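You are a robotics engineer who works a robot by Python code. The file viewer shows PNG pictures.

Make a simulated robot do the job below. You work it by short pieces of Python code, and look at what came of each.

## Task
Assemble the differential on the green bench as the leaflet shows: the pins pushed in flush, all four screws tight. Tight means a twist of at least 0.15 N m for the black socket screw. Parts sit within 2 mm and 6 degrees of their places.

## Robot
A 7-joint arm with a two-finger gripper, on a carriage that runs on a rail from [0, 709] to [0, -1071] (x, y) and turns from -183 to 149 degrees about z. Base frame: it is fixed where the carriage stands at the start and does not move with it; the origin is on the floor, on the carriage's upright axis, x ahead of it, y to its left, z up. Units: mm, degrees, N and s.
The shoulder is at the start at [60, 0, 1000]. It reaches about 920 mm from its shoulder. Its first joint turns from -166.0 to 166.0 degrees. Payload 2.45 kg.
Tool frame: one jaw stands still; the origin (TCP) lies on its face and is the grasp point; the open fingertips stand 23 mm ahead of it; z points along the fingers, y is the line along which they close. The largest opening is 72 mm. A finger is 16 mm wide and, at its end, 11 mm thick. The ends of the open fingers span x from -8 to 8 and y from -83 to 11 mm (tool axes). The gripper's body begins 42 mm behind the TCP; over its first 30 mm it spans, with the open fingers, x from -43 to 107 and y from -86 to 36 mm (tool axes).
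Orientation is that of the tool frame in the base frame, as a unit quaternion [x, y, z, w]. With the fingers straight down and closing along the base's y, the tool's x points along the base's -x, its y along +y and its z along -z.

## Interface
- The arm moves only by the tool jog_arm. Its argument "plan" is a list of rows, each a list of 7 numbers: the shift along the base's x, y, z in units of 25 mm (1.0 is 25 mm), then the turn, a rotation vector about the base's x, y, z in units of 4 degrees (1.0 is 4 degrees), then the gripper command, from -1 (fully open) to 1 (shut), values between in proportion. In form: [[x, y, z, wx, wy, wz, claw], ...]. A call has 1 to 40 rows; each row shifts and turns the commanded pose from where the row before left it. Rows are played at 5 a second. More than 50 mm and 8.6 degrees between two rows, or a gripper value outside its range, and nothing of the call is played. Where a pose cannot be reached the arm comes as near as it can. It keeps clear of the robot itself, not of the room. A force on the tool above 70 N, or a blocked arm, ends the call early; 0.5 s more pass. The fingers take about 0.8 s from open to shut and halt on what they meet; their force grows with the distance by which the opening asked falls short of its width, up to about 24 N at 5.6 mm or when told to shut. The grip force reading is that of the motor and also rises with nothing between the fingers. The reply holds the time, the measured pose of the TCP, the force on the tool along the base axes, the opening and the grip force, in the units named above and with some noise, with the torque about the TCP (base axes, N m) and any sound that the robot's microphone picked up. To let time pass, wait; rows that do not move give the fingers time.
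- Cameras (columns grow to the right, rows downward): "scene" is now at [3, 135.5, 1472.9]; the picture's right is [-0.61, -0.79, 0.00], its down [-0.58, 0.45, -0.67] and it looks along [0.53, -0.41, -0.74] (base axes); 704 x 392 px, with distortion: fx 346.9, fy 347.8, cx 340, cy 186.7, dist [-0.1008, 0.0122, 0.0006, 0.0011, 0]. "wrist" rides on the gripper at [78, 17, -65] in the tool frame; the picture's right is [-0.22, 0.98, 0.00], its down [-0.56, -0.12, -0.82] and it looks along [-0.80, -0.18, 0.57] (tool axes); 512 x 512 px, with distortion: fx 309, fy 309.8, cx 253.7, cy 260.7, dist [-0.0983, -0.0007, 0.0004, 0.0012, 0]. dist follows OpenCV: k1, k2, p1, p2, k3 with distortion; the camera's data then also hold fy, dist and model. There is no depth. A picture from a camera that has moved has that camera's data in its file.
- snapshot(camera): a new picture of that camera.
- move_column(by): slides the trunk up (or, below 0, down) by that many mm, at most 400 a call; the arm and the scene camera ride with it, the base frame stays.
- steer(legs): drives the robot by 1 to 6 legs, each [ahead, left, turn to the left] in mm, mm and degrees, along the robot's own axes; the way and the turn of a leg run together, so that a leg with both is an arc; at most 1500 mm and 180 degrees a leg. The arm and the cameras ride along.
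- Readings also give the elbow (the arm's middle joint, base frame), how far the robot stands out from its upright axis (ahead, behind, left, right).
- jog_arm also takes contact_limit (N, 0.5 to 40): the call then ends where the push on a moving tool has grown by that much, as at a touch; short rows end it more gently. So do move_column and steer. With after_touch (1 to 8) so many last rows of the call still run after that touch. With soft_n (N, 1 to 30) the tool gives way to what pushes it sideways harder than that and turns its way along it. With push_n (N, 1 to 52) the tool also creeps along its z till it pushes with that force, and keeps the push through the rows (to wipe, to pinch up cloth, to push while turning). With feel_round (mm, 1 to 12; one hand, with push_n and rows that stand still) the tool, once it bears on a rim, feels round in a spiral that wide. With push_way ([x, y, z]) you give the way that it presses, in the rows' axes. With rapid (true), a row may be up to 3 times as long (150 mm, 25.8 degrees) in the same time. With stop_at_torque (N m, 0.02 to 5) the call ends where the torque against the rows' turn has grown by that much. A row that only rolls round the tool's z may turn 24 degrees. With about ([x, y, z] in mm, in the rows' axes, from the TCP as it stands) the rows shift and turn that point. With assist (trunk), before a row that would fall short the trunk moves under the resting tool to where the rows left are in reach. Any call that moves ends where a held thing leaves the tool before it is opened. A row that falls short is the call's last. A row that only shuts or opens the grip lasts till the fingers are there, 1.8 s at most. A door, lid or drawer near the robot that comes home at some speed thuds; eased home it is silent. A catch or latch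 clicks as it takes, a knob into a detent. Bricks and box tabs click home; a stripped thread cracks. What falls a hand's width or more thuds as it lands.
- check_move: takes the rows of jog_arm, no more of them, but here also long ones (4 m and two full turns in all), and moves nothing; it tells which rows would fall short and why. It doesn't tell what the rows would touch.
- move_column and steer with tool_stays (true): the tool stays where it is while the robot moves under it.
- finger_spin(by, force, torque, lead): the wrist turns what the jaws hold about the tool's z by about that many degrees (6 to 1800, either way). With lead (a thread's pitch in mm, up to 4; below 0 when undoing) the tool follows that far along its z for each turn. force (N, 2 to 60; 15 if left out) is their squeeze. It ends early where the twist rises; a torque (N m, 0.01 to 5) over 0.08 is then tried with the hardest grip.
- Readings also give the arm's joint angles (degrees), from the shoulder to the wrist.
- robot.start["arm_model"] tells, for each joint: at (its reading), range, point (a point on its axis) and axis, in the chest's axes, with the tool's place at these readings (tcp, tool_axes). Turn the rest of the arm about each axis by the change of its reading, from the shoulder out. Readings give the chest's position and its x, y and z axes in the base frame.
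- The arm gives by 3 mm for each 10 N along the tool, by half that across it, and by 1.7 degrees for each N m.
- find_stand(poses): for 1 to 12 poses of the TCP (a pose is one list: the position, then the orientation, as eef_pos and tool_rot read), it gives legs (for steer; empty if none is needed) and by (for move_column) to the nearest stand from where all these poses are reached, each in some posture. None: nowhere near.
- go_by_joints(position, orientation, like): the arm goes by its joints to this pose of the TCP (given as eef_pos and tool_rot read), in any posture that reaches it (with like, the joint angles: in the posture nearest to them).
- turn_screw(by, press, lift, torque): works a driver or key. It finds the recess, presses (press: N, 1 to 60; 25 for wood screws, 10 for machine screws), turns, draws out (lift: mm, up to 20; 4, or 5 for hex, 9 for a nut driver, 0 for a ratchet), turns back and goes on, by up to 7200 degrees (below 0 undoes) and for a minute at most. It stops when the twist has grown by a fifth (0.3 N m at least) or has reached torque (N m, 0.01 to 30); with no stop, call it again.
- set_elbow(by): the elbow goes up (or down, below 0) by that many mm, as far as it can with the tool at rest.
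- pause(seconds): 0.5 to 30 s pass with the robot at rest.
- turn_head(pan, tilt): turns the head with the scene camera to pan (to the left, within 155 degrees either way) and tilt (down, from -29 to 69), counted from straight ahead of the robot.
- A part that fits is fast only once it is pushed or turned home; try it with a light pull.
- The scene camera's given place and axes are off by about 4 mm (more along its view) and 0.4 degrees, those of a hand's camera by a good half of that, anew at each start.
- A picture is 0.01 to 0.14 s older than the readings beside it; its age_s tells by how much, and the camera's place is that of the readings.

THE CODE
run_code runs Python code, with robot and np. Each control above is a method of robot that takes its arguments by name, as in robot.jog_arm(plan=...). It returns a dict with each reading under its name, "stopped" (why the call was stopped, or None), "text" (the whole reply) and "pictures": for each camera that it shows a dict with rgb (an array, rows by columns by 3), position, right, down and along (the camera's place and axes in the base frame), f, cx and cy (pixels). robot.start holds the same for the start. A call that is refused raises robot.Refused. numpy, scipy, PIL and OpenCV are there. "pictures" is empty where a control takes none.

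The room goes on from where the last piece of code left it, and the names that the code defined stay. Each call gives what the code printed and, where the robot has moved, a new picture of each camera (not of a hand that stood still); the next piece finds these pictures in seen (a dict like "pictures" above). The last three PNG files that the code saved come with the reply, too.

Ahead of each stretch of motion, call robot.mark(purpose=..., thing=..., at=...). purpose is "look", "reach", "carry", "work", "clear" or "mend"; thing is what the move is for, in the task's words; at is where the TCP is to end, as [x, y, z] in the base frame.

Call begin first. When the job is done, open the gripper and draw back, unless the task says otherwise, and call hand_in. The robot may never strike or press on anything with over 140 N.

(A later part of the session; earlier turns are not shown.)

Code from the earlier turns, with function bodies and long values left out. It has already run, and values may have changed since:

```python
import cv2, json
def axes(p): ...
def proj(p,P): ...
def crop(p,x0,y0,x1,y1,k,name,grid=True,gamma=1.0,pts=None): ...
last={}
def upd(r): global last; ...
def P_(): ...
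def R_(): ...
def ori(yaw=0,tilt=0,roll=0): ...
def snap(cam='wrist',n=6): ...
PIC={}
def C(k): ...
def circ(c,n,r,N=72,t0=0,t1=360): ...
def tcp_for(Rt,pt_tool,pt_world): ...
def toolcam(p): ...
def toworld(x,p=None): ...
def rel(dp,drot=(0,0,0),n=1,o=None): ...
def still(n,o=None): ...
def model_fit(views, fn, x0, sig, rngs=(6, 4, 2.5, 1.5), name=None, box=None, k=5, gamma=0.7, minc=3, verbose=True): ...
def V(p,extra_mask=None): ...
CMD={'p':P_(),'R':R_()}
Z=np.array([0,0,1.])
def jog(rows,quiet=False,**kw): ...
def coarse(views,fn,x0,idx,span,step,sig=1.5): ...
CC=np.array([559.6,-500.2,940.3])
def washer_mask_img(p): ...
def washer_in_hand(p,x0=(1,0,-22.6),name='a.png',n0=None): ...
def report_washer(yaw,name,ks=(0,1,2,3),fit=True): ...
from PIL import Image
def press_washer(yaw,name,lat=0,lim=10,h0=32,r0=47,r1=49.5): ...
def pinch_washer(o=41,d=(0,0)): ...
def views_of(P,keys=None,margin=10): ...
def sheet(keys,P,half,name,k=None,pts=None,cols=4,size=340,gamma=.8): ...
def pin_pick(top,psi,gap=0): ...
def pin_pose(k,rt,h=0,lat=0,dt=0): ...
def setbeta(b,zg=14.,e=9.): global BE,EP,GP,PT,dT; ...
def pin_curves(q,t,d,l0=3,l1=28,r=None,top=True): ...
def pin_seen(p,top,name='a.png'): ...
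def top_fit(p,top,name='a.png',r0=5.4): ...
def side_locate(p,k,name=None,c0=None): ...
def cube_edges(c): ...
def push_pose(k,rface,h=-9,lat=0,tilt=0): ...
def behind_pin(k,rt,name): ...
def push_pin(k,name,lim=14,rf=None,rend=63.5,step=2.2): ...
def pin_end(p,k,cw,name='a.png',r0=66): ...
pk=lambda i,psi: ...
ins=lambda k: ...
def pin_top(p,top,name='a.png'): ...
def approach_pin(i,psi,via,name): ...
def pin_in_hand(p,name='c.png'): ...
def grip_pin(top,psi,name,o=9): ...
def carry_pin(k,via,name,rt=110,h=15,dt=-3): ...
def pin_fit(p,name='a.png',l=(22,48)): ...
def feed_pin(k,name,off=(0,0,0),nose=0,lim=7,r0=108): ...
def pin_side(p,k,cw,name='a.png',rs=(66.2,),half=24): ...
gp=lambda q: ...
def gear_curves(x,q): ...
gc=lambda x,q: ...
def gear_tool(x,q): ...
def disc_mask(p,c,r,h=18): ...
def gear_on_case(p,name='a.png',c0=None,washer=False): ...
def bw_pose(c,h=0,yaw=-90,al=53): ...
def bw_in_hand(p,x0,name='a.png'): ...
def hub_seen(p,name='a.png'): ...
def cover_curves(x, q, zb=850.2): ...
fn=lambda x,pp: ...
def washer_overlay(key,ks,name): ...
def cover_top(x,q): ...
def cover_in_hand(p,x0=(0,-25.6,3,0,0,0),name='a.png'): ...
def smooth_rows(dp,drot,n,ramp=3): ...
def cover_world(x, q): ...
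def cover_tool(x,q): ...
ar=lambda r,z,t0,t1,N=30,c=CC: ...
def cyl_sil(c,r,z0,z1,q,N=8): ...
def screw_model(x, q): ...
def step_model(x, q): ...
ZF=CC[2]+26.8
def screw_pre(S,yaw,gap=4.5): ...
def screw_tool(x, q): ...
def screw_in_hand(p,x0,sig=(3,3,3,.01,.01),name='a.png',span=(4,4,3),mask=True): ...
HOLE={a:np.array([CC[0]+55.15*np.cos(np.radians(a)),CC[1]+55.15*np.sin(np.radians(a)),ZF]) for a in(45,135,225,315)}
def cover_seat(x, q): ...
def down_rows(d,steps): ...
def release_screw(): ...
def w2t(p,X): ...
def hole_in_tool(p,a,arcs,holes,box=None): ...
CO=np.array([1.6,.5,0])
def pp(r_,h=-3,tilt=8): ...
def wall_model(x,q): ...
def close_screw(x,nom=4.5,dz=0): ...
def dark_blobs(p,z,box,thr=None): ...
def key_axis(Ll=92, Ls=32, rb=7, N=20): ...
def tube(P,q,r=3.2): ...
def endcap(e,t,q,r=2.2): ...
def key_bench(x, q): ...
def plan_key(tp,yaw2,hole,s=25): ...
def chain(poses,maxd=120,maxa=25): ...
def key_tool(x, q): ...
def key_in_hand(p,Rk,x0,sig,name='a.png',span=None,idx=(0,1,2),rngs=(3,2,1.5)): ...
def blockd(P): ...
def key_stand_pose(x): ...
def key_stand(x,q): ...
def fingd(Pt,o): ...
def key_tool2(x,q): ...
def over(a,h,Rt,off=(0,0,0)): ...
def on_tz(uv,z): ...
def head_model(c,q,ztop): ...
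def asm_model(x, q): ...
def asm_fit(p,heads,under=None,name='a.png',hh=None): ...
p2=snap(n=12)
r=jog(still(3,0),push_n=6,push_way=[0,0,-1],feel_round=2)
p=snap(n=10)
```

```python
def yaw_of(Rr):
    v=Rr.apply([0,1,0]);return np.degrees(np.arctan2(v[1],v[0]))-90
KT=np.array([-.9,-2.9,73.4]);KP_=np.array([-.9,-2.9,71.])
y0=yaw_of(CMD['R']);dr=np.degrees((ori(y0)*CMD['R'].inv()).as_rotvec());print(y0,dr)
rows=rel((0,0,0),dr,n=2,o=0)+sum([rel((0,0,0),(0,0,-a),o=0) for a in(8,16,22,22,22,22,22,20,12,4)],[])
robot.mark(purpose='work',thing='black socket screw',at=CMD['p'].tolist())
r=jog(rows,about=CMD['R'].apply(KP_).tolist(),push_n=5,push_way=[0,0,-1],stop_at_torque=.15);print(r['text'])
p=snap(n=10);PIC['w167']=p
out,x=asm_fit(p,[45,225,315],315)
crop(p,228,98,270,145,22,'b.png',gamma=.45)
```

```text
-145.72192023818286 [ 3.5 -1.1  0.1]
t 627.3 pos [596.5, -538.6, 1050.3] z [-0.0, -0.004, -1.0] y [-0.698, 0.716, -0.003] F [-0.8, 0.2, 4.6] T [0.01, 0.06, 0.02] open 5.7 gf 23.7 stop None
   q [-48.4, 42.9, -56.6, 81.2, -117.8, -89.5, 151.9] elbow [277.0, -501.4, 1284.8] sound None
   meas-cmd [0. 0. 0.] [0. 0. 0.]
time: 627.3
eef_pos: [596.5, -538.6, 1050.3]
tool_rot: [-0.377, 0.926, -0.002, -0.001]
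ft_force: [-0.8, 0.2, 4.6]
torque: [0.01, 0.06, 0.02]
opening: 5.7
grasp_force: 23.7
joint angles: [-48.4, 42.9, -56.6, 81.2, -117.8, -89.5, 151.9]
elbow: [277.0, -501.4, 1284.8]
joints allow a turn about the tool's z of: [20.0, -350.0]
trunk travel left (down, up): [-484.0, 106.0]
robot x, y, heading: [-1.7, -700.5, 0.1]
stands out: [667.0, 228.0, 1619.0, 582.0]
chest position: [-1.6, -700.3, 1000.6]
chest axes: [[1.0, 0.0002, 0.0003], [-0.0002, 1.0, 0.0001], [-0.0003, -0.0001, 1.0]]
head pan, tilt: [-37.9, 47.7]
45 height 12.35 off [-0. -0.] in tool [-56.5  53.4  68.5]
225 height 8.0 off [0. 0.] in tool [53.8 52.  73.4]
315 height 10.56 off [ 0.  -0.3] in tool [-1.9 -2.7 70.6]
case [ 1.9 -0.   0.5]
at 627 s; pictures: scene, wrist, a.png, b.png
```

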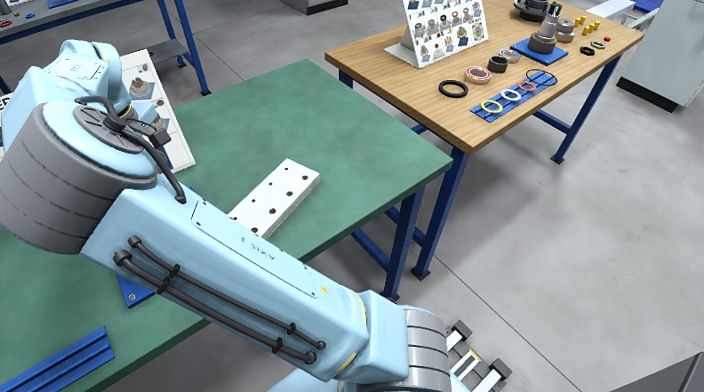

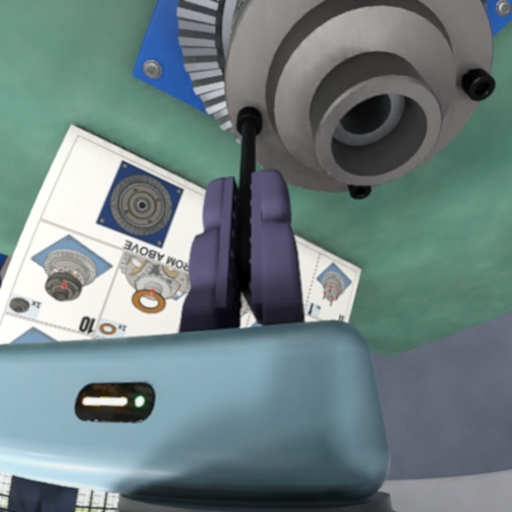

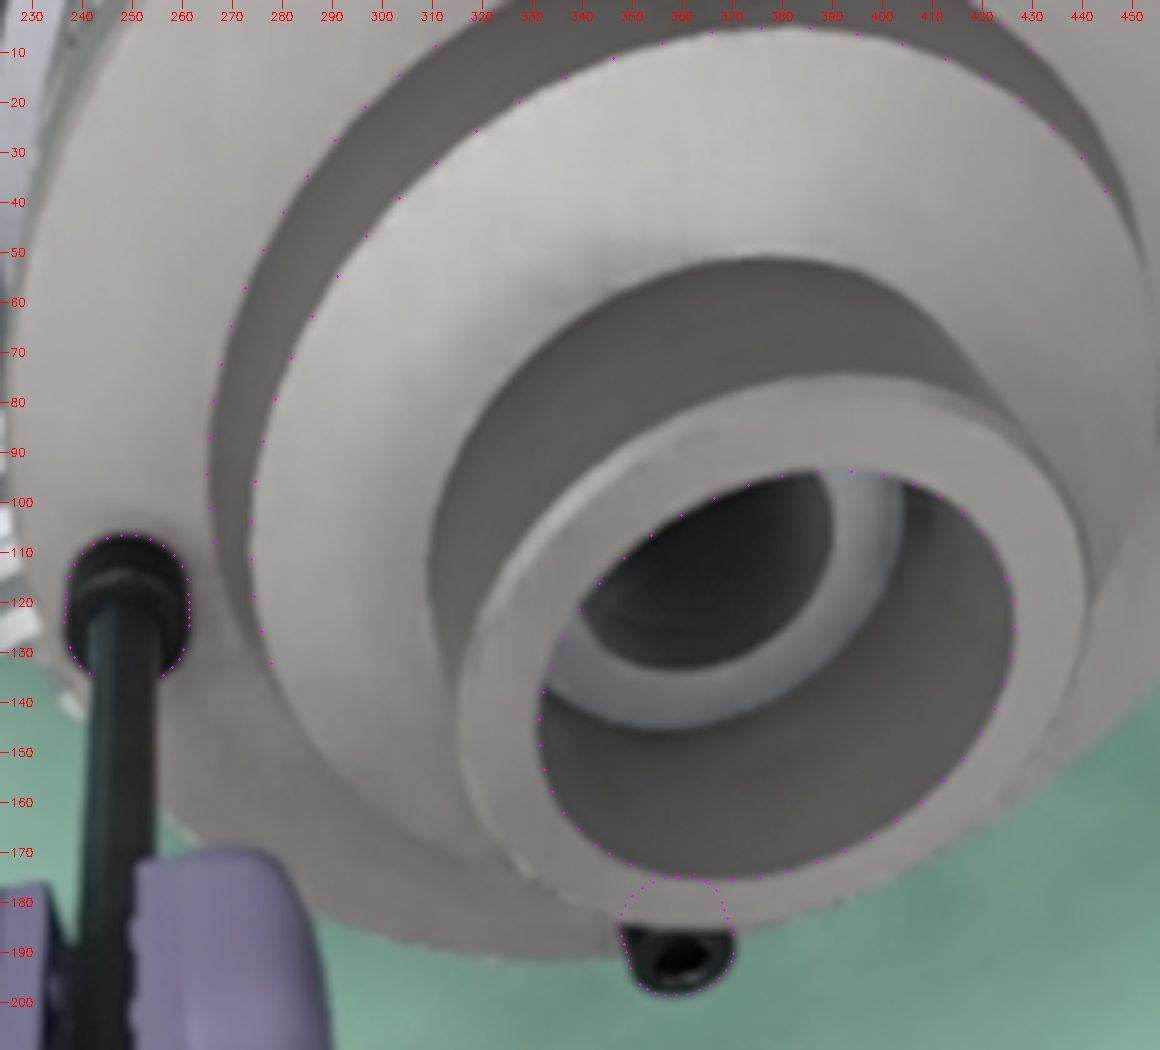

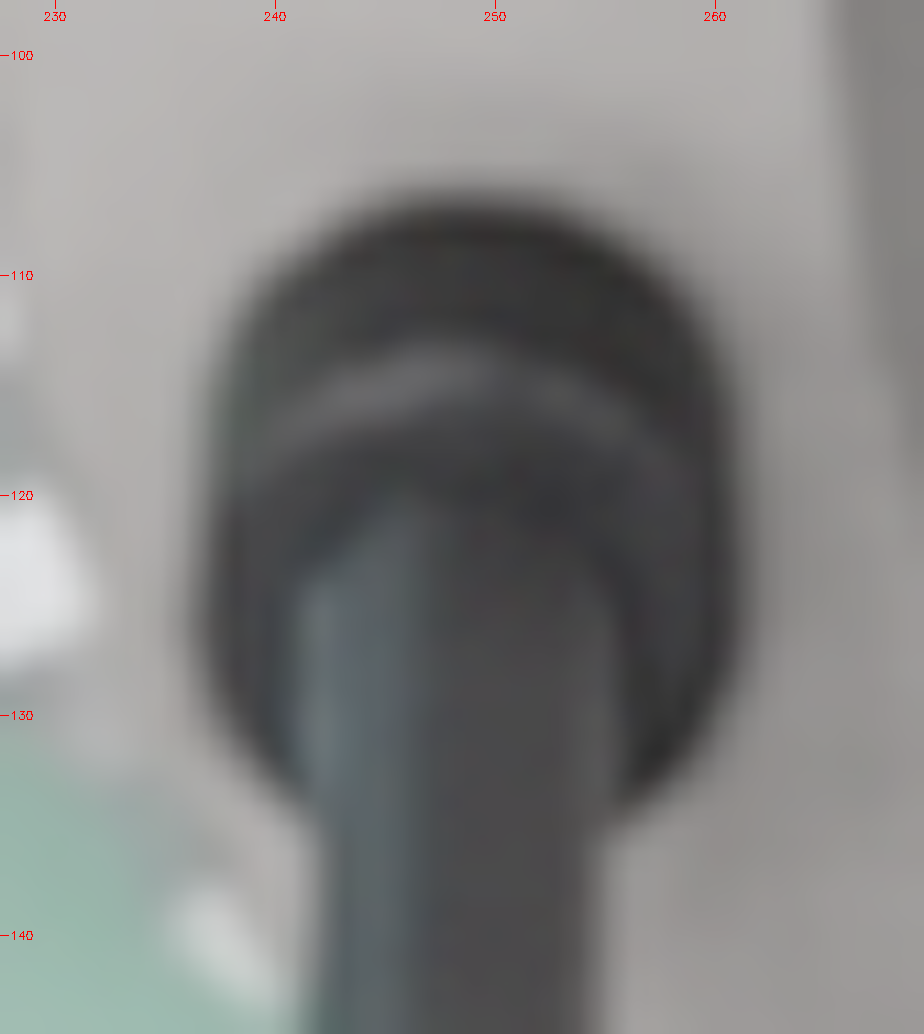

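```python
robot.mark(purpose='work',thing='black socket screw',at=(CMD['p']+[0,0,-4.5]).tolist())
r=upd(robot.turn_screw(by=1800,press=10,lift=6,torque=.22));print(r['text'])
CMD.update(p=P_(),R=R_())
p=snap(n=10);PIC['w168']=p
crop(p,228,88,270,145,18,'b.png',gamma=.45)
print(yaw_of(R_()),R_().apply([0,0,1])*100,toworld(KT)-HOLE[315]-CO)
```

```text
time: 690.0
eef_pos: [592.6, -543.8, 1044.5]
tool_rot: [0.715, 0.698, -0.002, 0.023]
ft_force: [-0.6, 0.2, -0.5]
mean force: [-0.02, 0.11, 2.84]
torque: [0.01, 0.0, 0.0]
opening: 5.7
grasp_force: 23.6
joint angles: [-33.0, 33.0, -25.3, 84.2, -146.4, -76.2, -60.9]
elbow: [278.3, -575.4, 1321.9]
trunk travel left (down, up): [-485.0, 105.0]
robot x, y, heading: [-1.7, -700.6, 0.1]
stands out: [648.0, 228.0, 1619.0, 582.0]
chest position: [-1.3, -700.2, 1000.9]
chest axes: [[1.0, 0.0002, -0.0001], [-0.0002, 1.0, -0.0001], [0.0001, 0.0001, 1.0]]
head pan, tilt: [-37.9, 47.7]
turned: 0.0
stopped: the bit has found no recess
-91.3483570023068 [  2.9  -3.6 -99.9] [-8.4 -8.6  4. ]
at 690 s; pictures: scene, wrist, b.png
```

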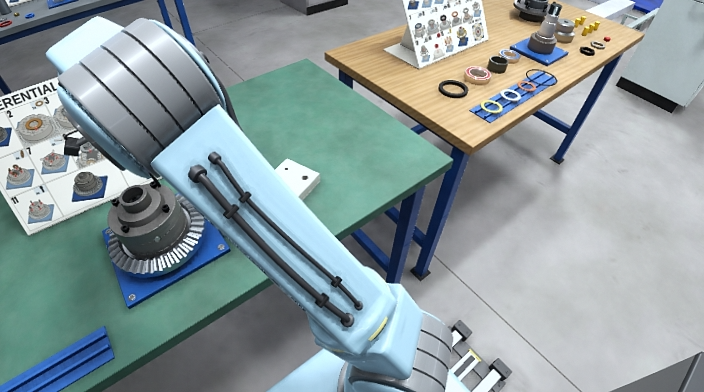

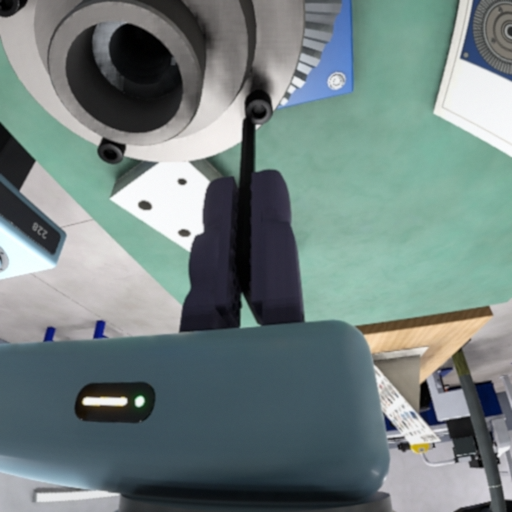

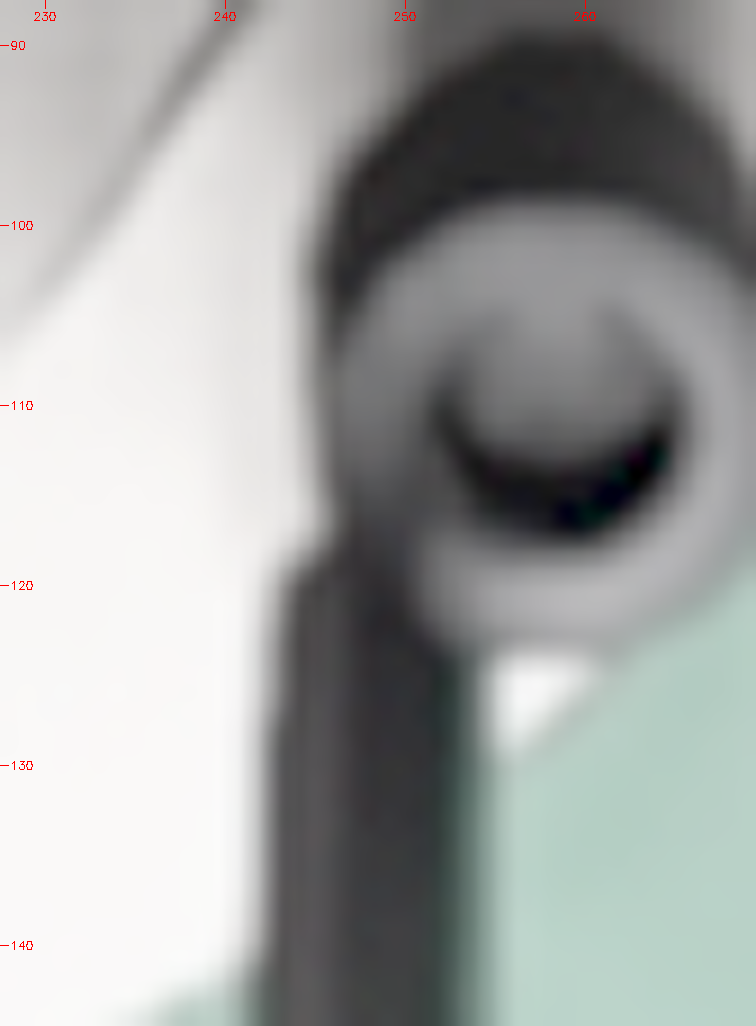

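```python
ims=[]
for k in('w163','w164','w167','w168'):
    c=PIC[k]['rgb'][95:335,215:285];c=(255*(c/255.)**.5).astype(np.uint8);ims.append(cv2.resize(c,None,fx=5,fy=5,interpolation=cv2.INTER_CUBIC))
Image.fromarray(np.hstack(ims)).save('c.png')
out,x=asm_fit(p,[225,315])
crop(p,238,85,278,130,24,'b.png',gamma=.7)
```

```text
225 height 14.3 off [ 0.1 -0.2] in tool [  6.5 -73.2  59.9]
315 height 13.83 off [-0.3  0.1] in tool [ 8.5  4.3 62.9]
case [ 0.1  1.3 -0.1]
at 690 s; pictures: c.png, a.png, b.png
```

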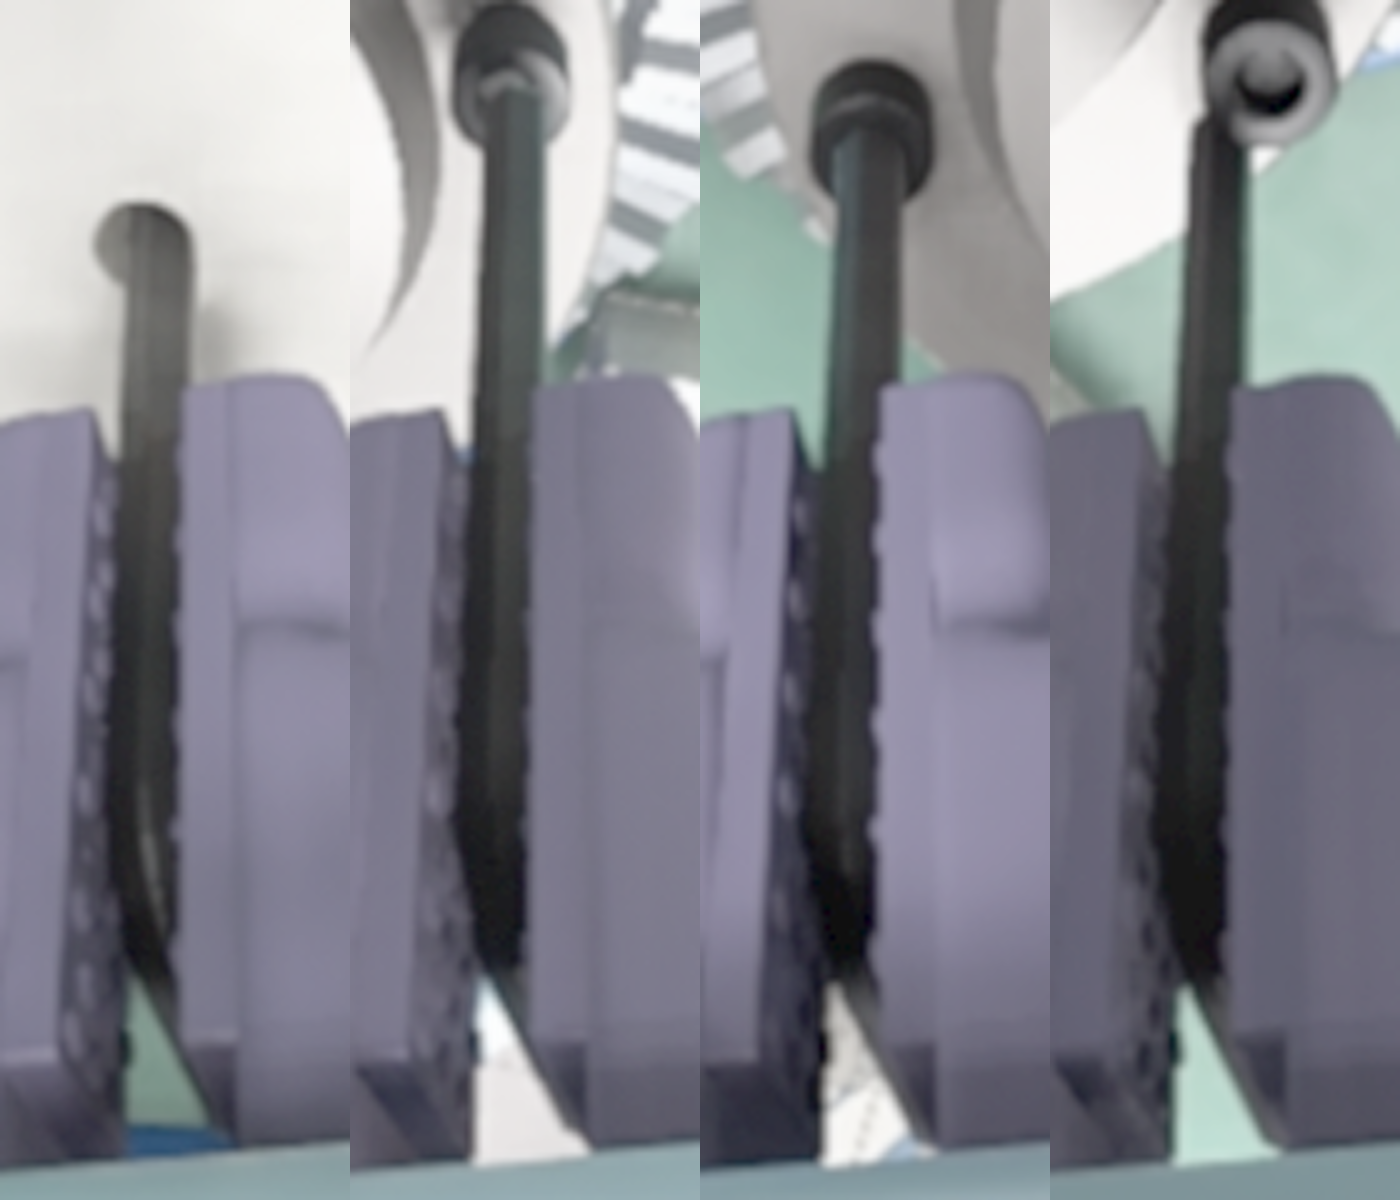

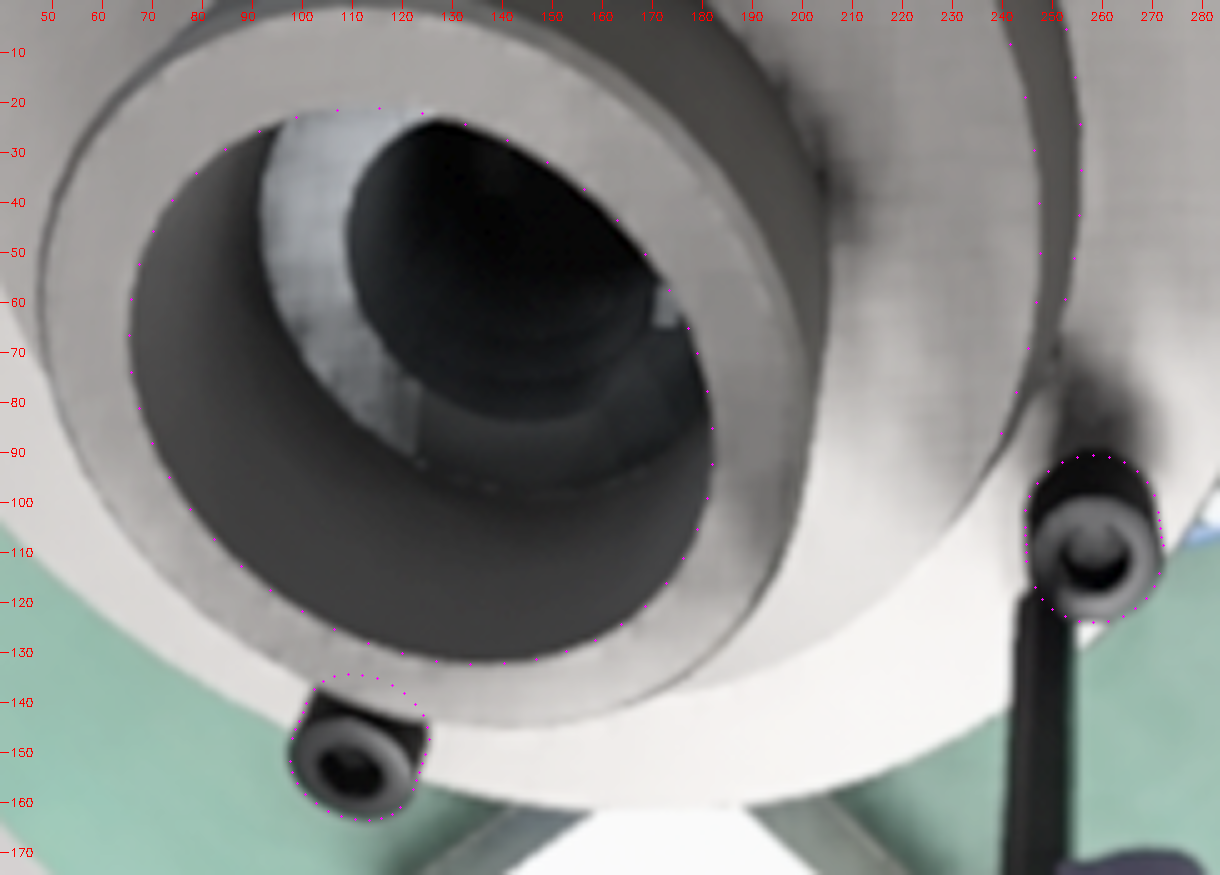

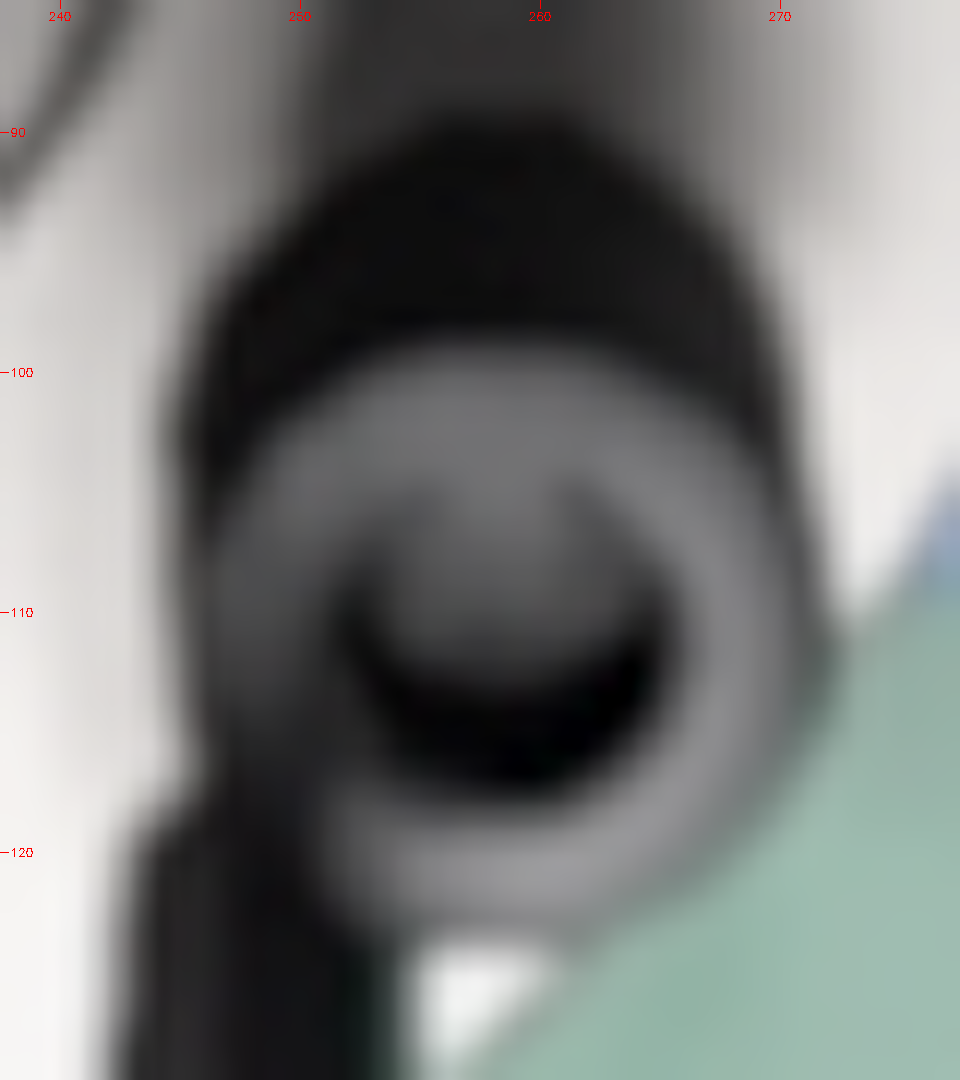

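```python
def rect_top(p,c,half=8,res=40,gam=.55,stretch=True):
    q=C(p);g=np.arange(-half,half,1/res);X,Y=np.meshgrid(g,-g)   # picture: right=+x, up=+y
    U=proj(q,np.c_[c[0]+X.ravel(),c[1]+Y.ravel(),np.full(X.size,c[2])]).astype(np.float32).reshape(*X.shape,2)
    im=p.get('f32',q['rgb'].astype(np.float32));im=cv2.remap(im.mean(2).astype(np.float32),U[...,0],U[...,1],cv2.INTER_CUBIC)
    m=np.hypot(X,Y)<5;lo,hi=np.percentile(im[m],[0.5,99.5]);return (255*np.clip((im-lo)/(hi-lo)/1.1,0,1)**gam).astype(np.uint8)
def head_world(p,a,heads,under=None):
    import io,contextlib
    with contextlib.redirect_stdout(io.StringIO()): out,x=asm_fit(p,heads,under,name=None)
    i=(45,135,225,315).index(a)
    return np.array([x[0]+55.15*np.cos(np.radians(a))+x[7+2*i],x[1]+55.15*np.sin(np.radians(a))+x[8+2*i],ZF+x[2]+x[3+i]])
p=snap(n=30);PIC['w168']=p
tiles=[]
for k,a,hs,un in(('w168',315,[225,315],None),('w168',225,[225,315],None),('w164',45,[45,135,225],None),('w166',45,[45,135],None),('w164',135,[45,135,225],None),('w166',135,[45,135],None)):
    c=head_world(PIC[k],a,hs,un);t=cv2.cvtColor(rect_top(PIC[k],c,res=28),cv2.COLOR_GRAY2RGB);cv2.putText(t,f'{k} {a}',(5,18),0,.6,(255,0,0),1)
    v=C(k)['position'][:2]-c[:2];v/=np.linalg.norm(v);cv2.circle(t,(int(224+v[0]*210),int(224-v[1]*210)),5,(255,0,0),-1);cv2.circle(t,(224,224),2,(255,0,255),-1);tiles.append(t)
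Image.fromarray(np.vstack([np.hstack(tiles[:3]),np.hstack(tiles[3:])])).save('a.png')
```

```text
at 690 s; pictures: a.png
```

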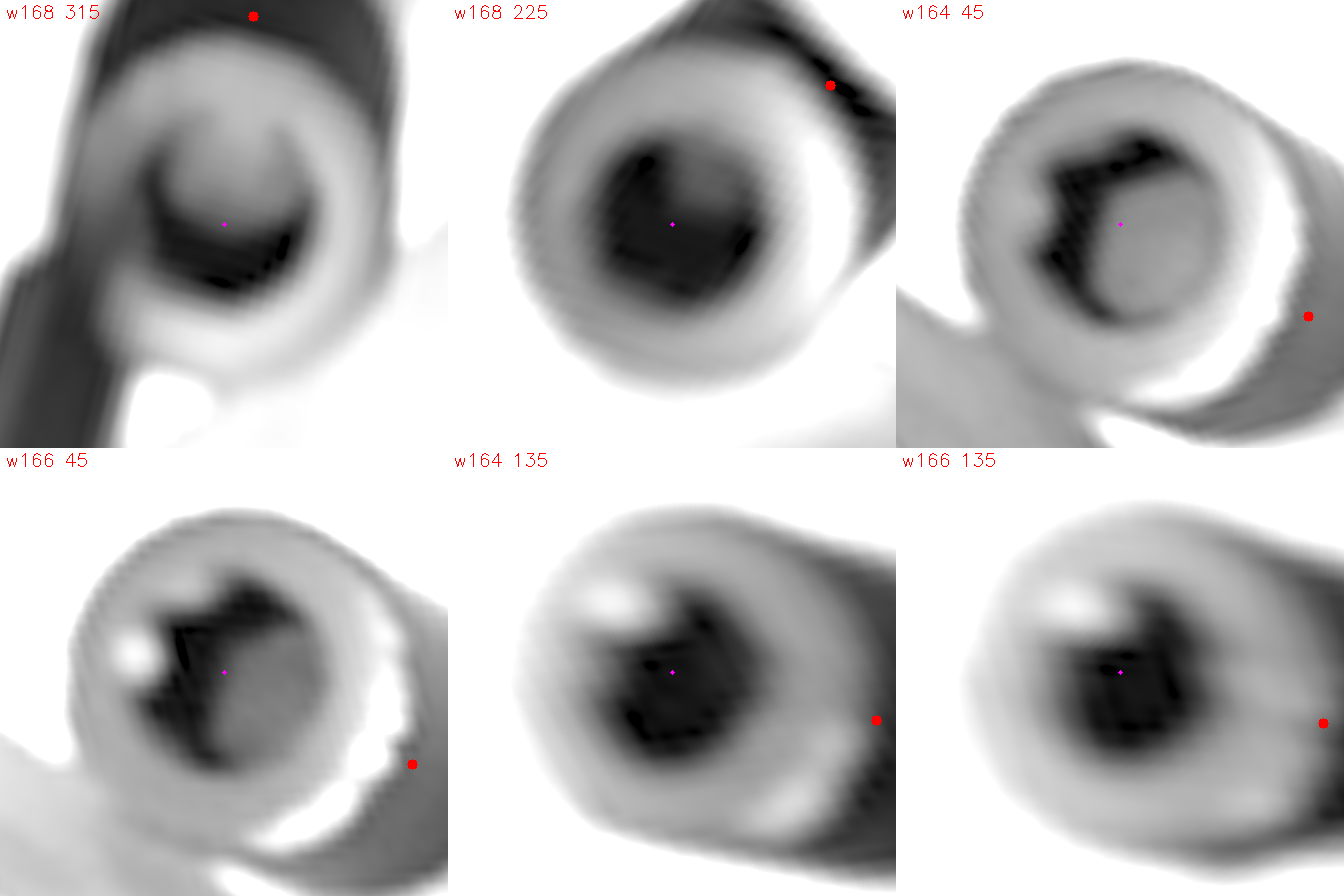

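```python
def t2w(p,X):
    q=C(p);t=toolcam(p);c=(np.array(X)-t['position'])@axes(t);return q['position']+c@axes(q).T
def cov_model(x,q):
    c=np.array([x[0],x[1],0.]);zf=ZF+x[2];v=q['position'][:2]-c[:2];d=np.linalg.norm(v);a0=np.degrees(np.arctan2(v[1],v[0]))
    ar=lambda r,z,t0,t1,N=20:np.array([c+[r*np.cos(t),r*np.sin(t),z] for t in np.radians(np.linspace(t0,t1,N))])
    cs=[(ar(19.41,zf+39.57,0,355,60),0),(ar(65.4,zf,a0+100,a0+260,50),0)]
    if d>50: cs+=[(ar(46,zf,a0-55,a0+55,30),0),(ar(42.25,zf+12.15,a0-65,a0+65,30),0),(ar(25.8,zf+15.2,a0-55,a0+55,20),0)]
    else: cs+=[(ar(42.25,zf+12.15,a0-100,a0+100,40),0)]
    return cs
def gauge(p,a,name=None):
    q=V(p);m=q['mask'].astype(np.uint8).copy()
    cv2.line(m,(248,100),(246,200),1,20)
    for b in HOLE:
        for h in(4,10):
            u=proj(q,HOLE[b]+[1,0,h]);cv2.circle(m,(int(u[0]),int(u[1])),int(7.5*309/np.linalg.norm(HOLE[b]-q['position'])+3),1,-1)
    # hide what lies behind the hub
    hub=np.vstack([circ([CC[0]+1,CC[1],ZF+z],Z,26.5,30) for z in(16,39.6)]);hm=np.zeros_like(m);cv2.fillConvexPoly(hm,cv2.convexHull(proj(q,hub).astype(np.int32)),1)
    q['mask']=m>0
    def fn(x,q_):
        cs=cov_model(x,q_);P=cs[1][0]
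        if 'keep' not in q_:
            u=np.clip(proj(q_,P).round().astype(int),0,511);q_['keep']=hm[u[:,1],u[:,0]]==0
        k=q_['keep'];idx=np.nonzero(k)[0];segs=[s for s in np.split(idx,np.nonzero(np.diff(idx)>1)[0]+1) if len(s)>2]
        return [cs[0]]+[(P[s],0) for s in segs]+cs[2:]
    x=coarse([q],fn,[CC[0]+1,CC[1],0],[0,1,2],(3.5,3.5,3),.5)
    x=model_fit([q],fn,x,[3,3,3],rngs=(3,2,1.5),name=name,k=4,verbose=False)
    h=HOLE[a]+[x[0]-CC[0],x[1]-CC[1],x[2]];return t2w(p,KT)-h,h
KT=np.array([-.8,-2.9,73.4])
for k in('w164','w165','w166','w167','w168'):
    print(k,gauge(PIC[k],315,'a.png' if k=='w167' else 'b.png' if k=='w168' else None))
```

```text
w164 (array([ 0.4, -1.6, 19.9]), array([ 599.1, -539.7,  966.7]))
w165 (array([-1.6, -1.1, 15. ]), array([ 597.3, -538.7,  966.1]))
w166 (array([-0.2, -0.4,  9.5]), array([ 598.2, -539.8,  967.1]))
w167 (array([-0.6, -1.2,  7.8]), array([ 600.5, -539.2,  967.5]))
w168 (array([-7.4, -9.4,  3.4]), array([ 598.7, -537.9,  967. ]))
at 690 s; pictures: a.png, b.png
```

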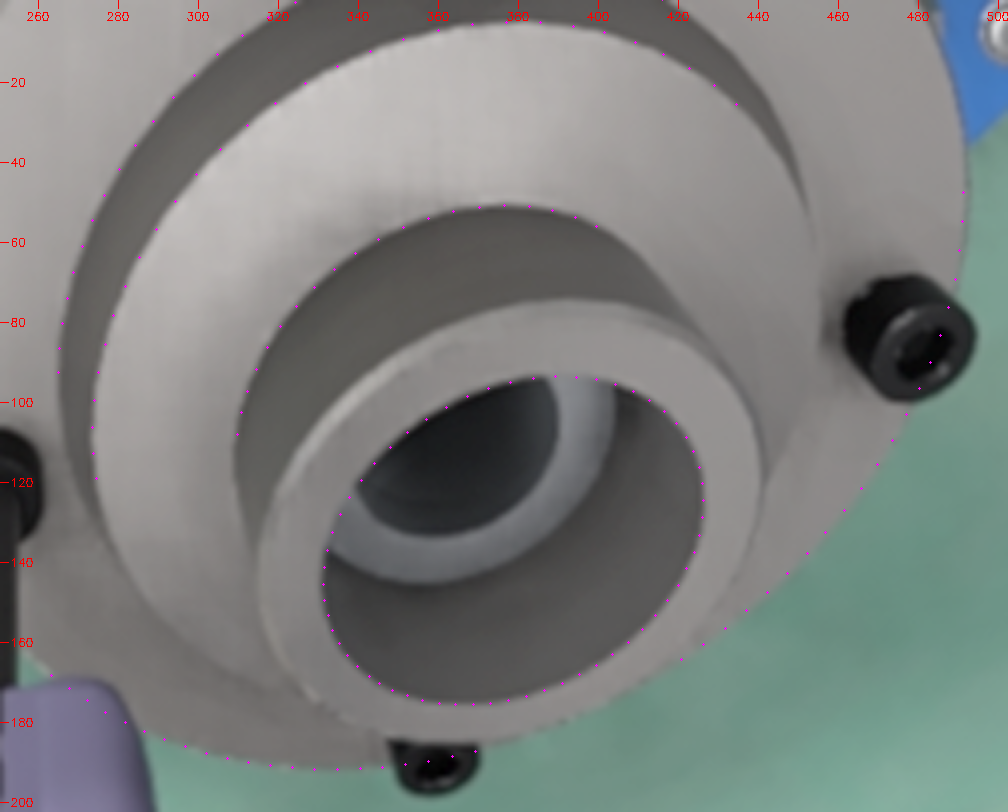

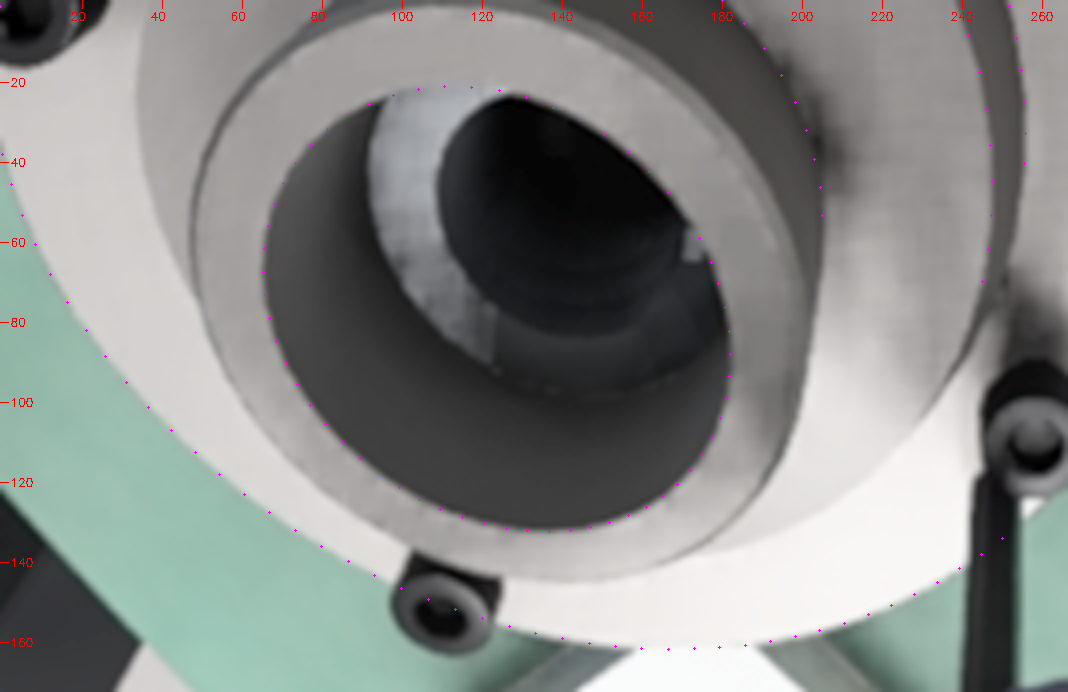

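```python
def roll_rows(a,mx=22,dp=(0,0,0)):
    n=int(np.ceil(abs(a)/mx))+2;w=np.ones(n);w[0]=w[-1]=.35;w[1]=w[-2]=.8 if n>4 else 1
    w/=w.sum()
    while abs(a)*w.max()>mx+1.5: w=np.insert(w,n//2,w.max());w/=w.sum()
    return [rel(np.array(dp)*x_,(0,0,a*x_),o=0)[0] for x_ in w]
def tipnow(): return CMD['p']+CMD['R'].apply(KT)
g,h=gauge(p,315);YAW=yaw_of(CMD['R'])%360
dr=np.degrees((ori(YAW)*CMD['R'].inv()).as_rotvec())
d=np.array([-.4,-.7,16.3])-g
rows=rel((0,0,7),n=1,o=0)+rel((0,0,d[2]-6),dr*.3,o=0)+rel((d[0]*.6,d[1]*.6,0),dr*.4,o=0)+rel((d[0]*.4,d[1]*.4,-1),dr*.3,o=0)+roll_rows(347-YAW)
robot.mark(purpose='mend',thing='hex key',at=tcp_for(ori(347),KT,tipnow()+d).tolist())
r=jog(rows,about=CMD['R'].apply(KT).tolist());YAW=347
p=snap(n=12);PIC['w169']=p
print(gauge(p,315,'a.png'),last["joints allow a turn about the tool's z of"])
crop(p,228,88,270,135,22,'b.png',gamma=.5)
```

```text
t 692.4 pos [600.2, -536.9, 1057.5] z [0.004, 0.002, -1.0] y [0.224, 0.974, 0.002] F [-0.5, -0.4, 0.8] T [-0.01, -0.01, 0.0] open 5.7 gf 23.8 stop None
   q [-23.2, 32.5, -10.4, 79.9, -151.1, -80.3, -131.9] elbow [292.8, -607.1, 1323.8] sound None
   meas-cmd [ 1.5 -1.5  0.1] [ 0.1 -0.2  0. ]
(array([ 0.8, -0.4, 15.2]), array([ 600.3, -537.9,  966.9])) [320.0, -50.0]
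at 692 s; pictures: scene, wrist, a.png, b.png
```

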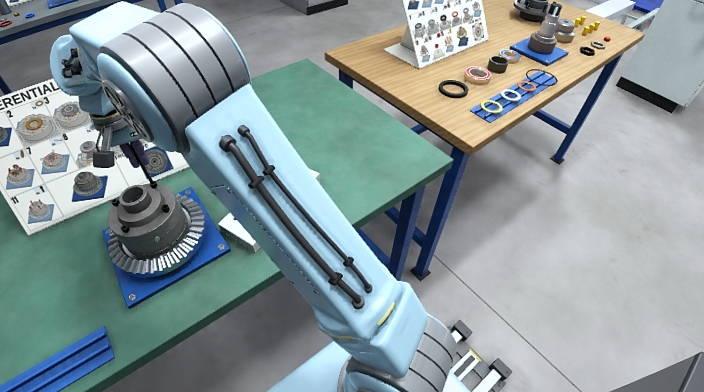

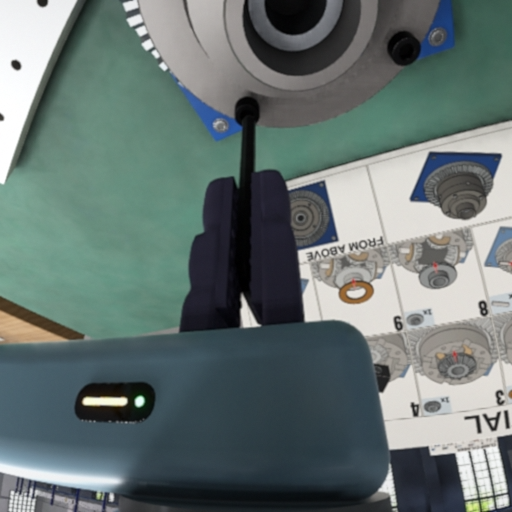

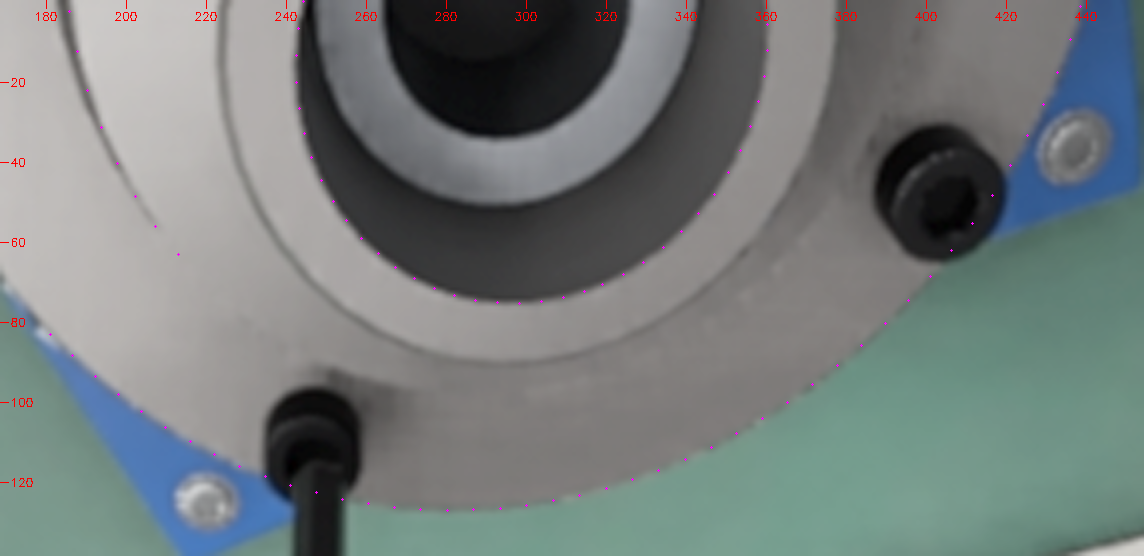

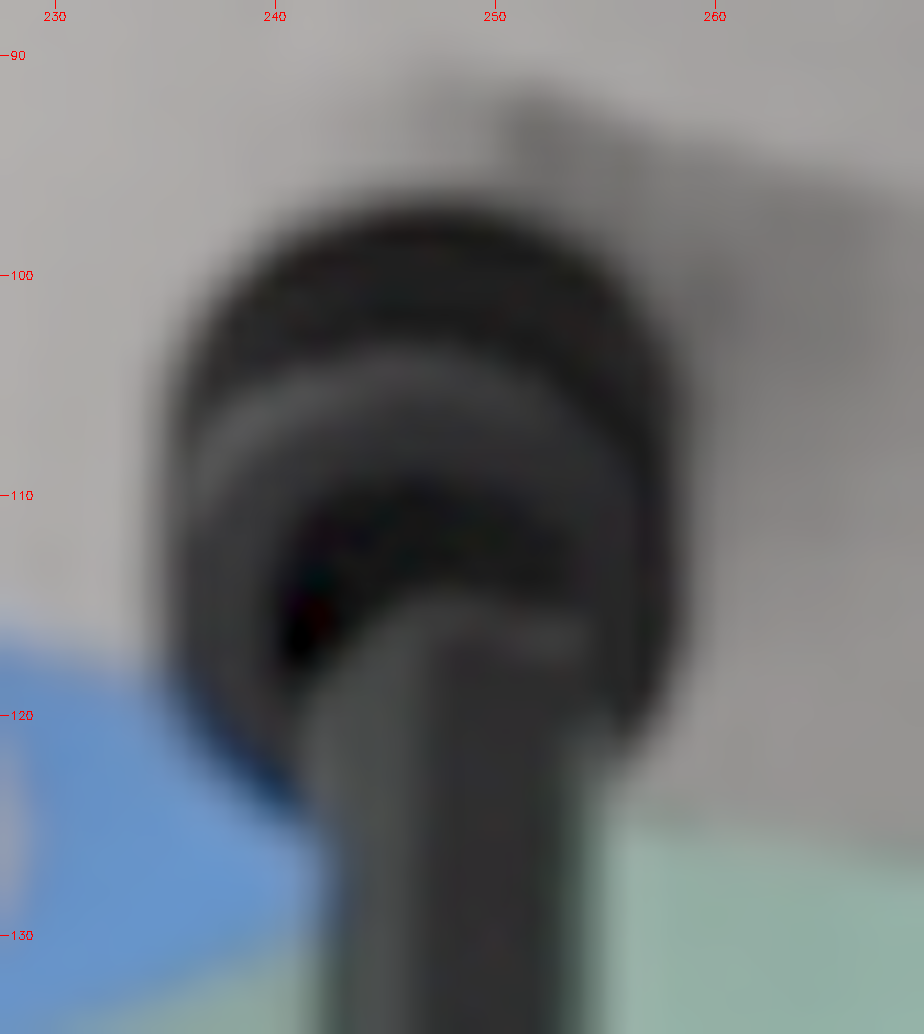

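```python
d=CMD['R'].apply([1.4,-.2,0])
robot.mark(purpose='reach',thing='black socket screw',at=(CMD['p']+d+[0,0,-7.5]).tolist())
r=jog(rel(d+[0,0,-.7],o=0)+rel((0,0,-9),n=6,o=0),contact_limit=4)
p=snap(n=8);PIC['w170']=p
print(gauge(p,315))
crop(p,228,92,270,139,22,'b.png',gamma=.5)
```

```text
t 694.0 pos [598.0, -534.6, 1053.7] z [0.004, 0.004, -1.0] y [0.227, 0.974, 0.004] F [0.0, 0.0, 1.0] T [0.04, 0.01, 0.01] open 5.7 gf 24.2 stop stopped in row 5: the force on the tool changed by as much as was asked; the commanded pose now lies on the row's line, as far along as the tool got
   q [-23.4, 32.5, -10.4, 80.5, -151.3, -79.5, -132.0] elbow [291.8, -607.3, 1323.9] sound None
   meas-cmd [ 0.7  0.7 -0. ] [ 0.2 -0.3 -0.1]
(array([-0.7,  0.5, 12. ]), array([ 599. , -538.9,  968.7]))
at 694 s; pictures: scene, wrist, b.png
```

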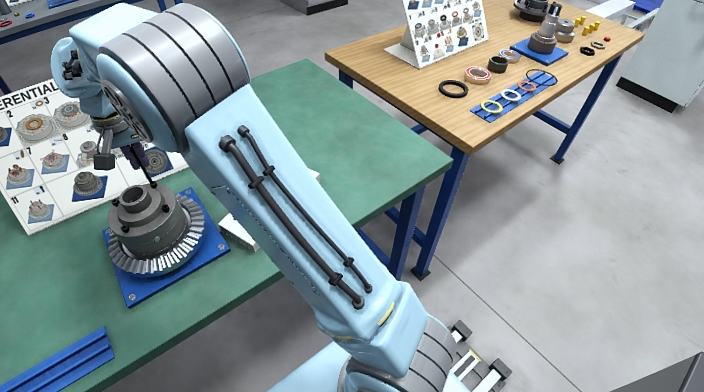

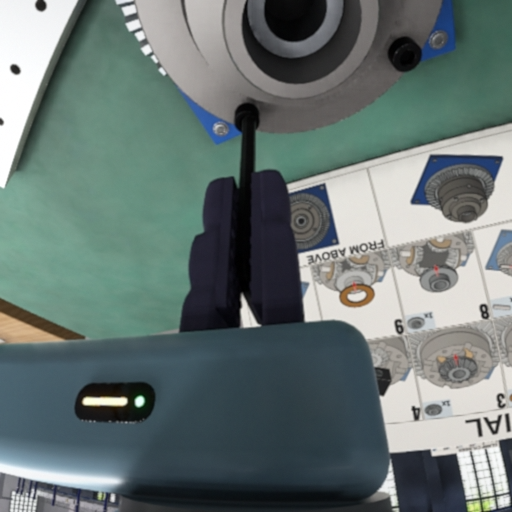

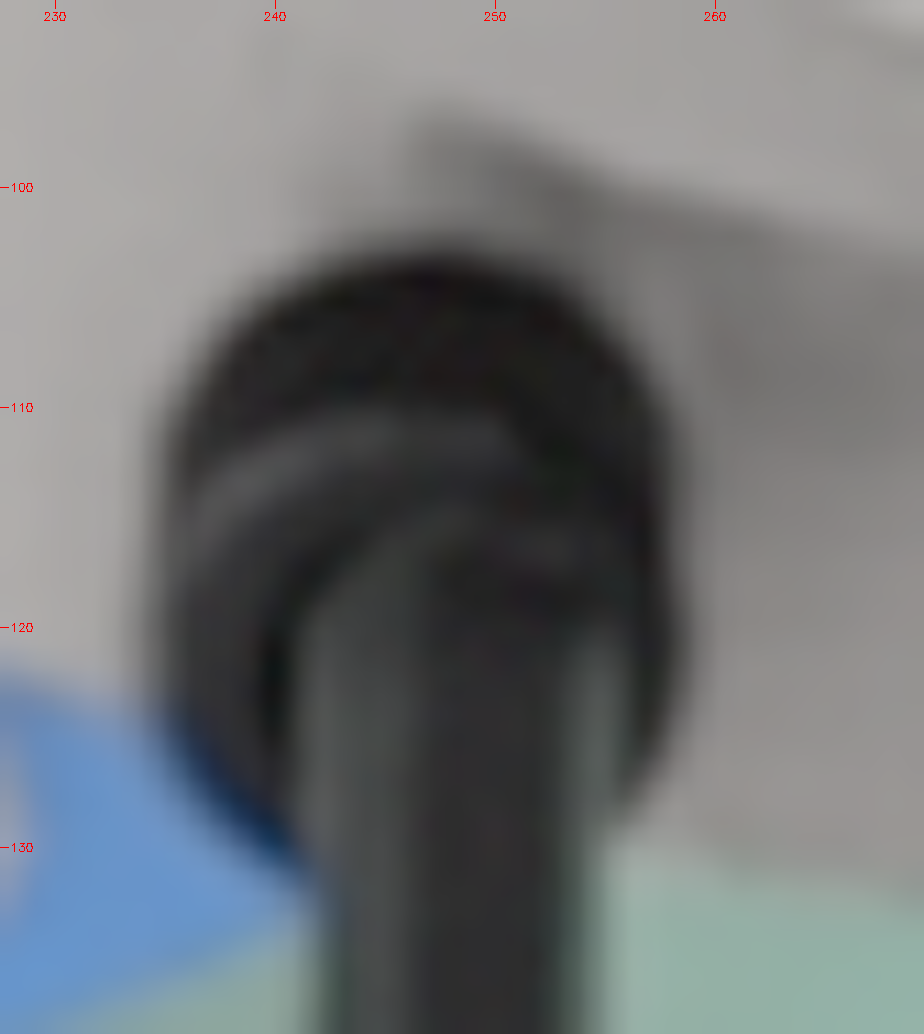

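```python
t0=last['time']
r=jog(still(3,0),push_n=4,push_way=[0,0,-1],feel_round=2);print(r.get('the tool went since the first touch'),r['time']-t0,r.get('mean force'))
p=snap(n=8);PIC['w171']=p
print(gauge(p,315))
crop(p,228,98,270,145,22,'b.png',gamma=.5)
```

```text
t 711.0 pos [598.5, -534.1, 1053.7] z [0.004, -0.002, -1.0] y [0.227, 0.974, -0.002] F [0.5, 0.0, 4.0] T [-0.01, -0.04, 0.02] open 5.7 gf 23.0 stop None
   q [-23.6, 32.6, -10.5, 80.3, -151.3, -79.6, -131.8] elbow [291.6, -604.6, 1321.1] sound None
   meas-cmd [0. 0. 0.] [0. 0. 0.]
[0.3, 1.6, -0.1] 17.0 [-0.21, -0.86, 3.85]
(array([-0.4,  1.8, 11.9]), array([ 599.7, -537.9,  967.7]))
at 711 s; pictures: scene, wrist, b.png
```

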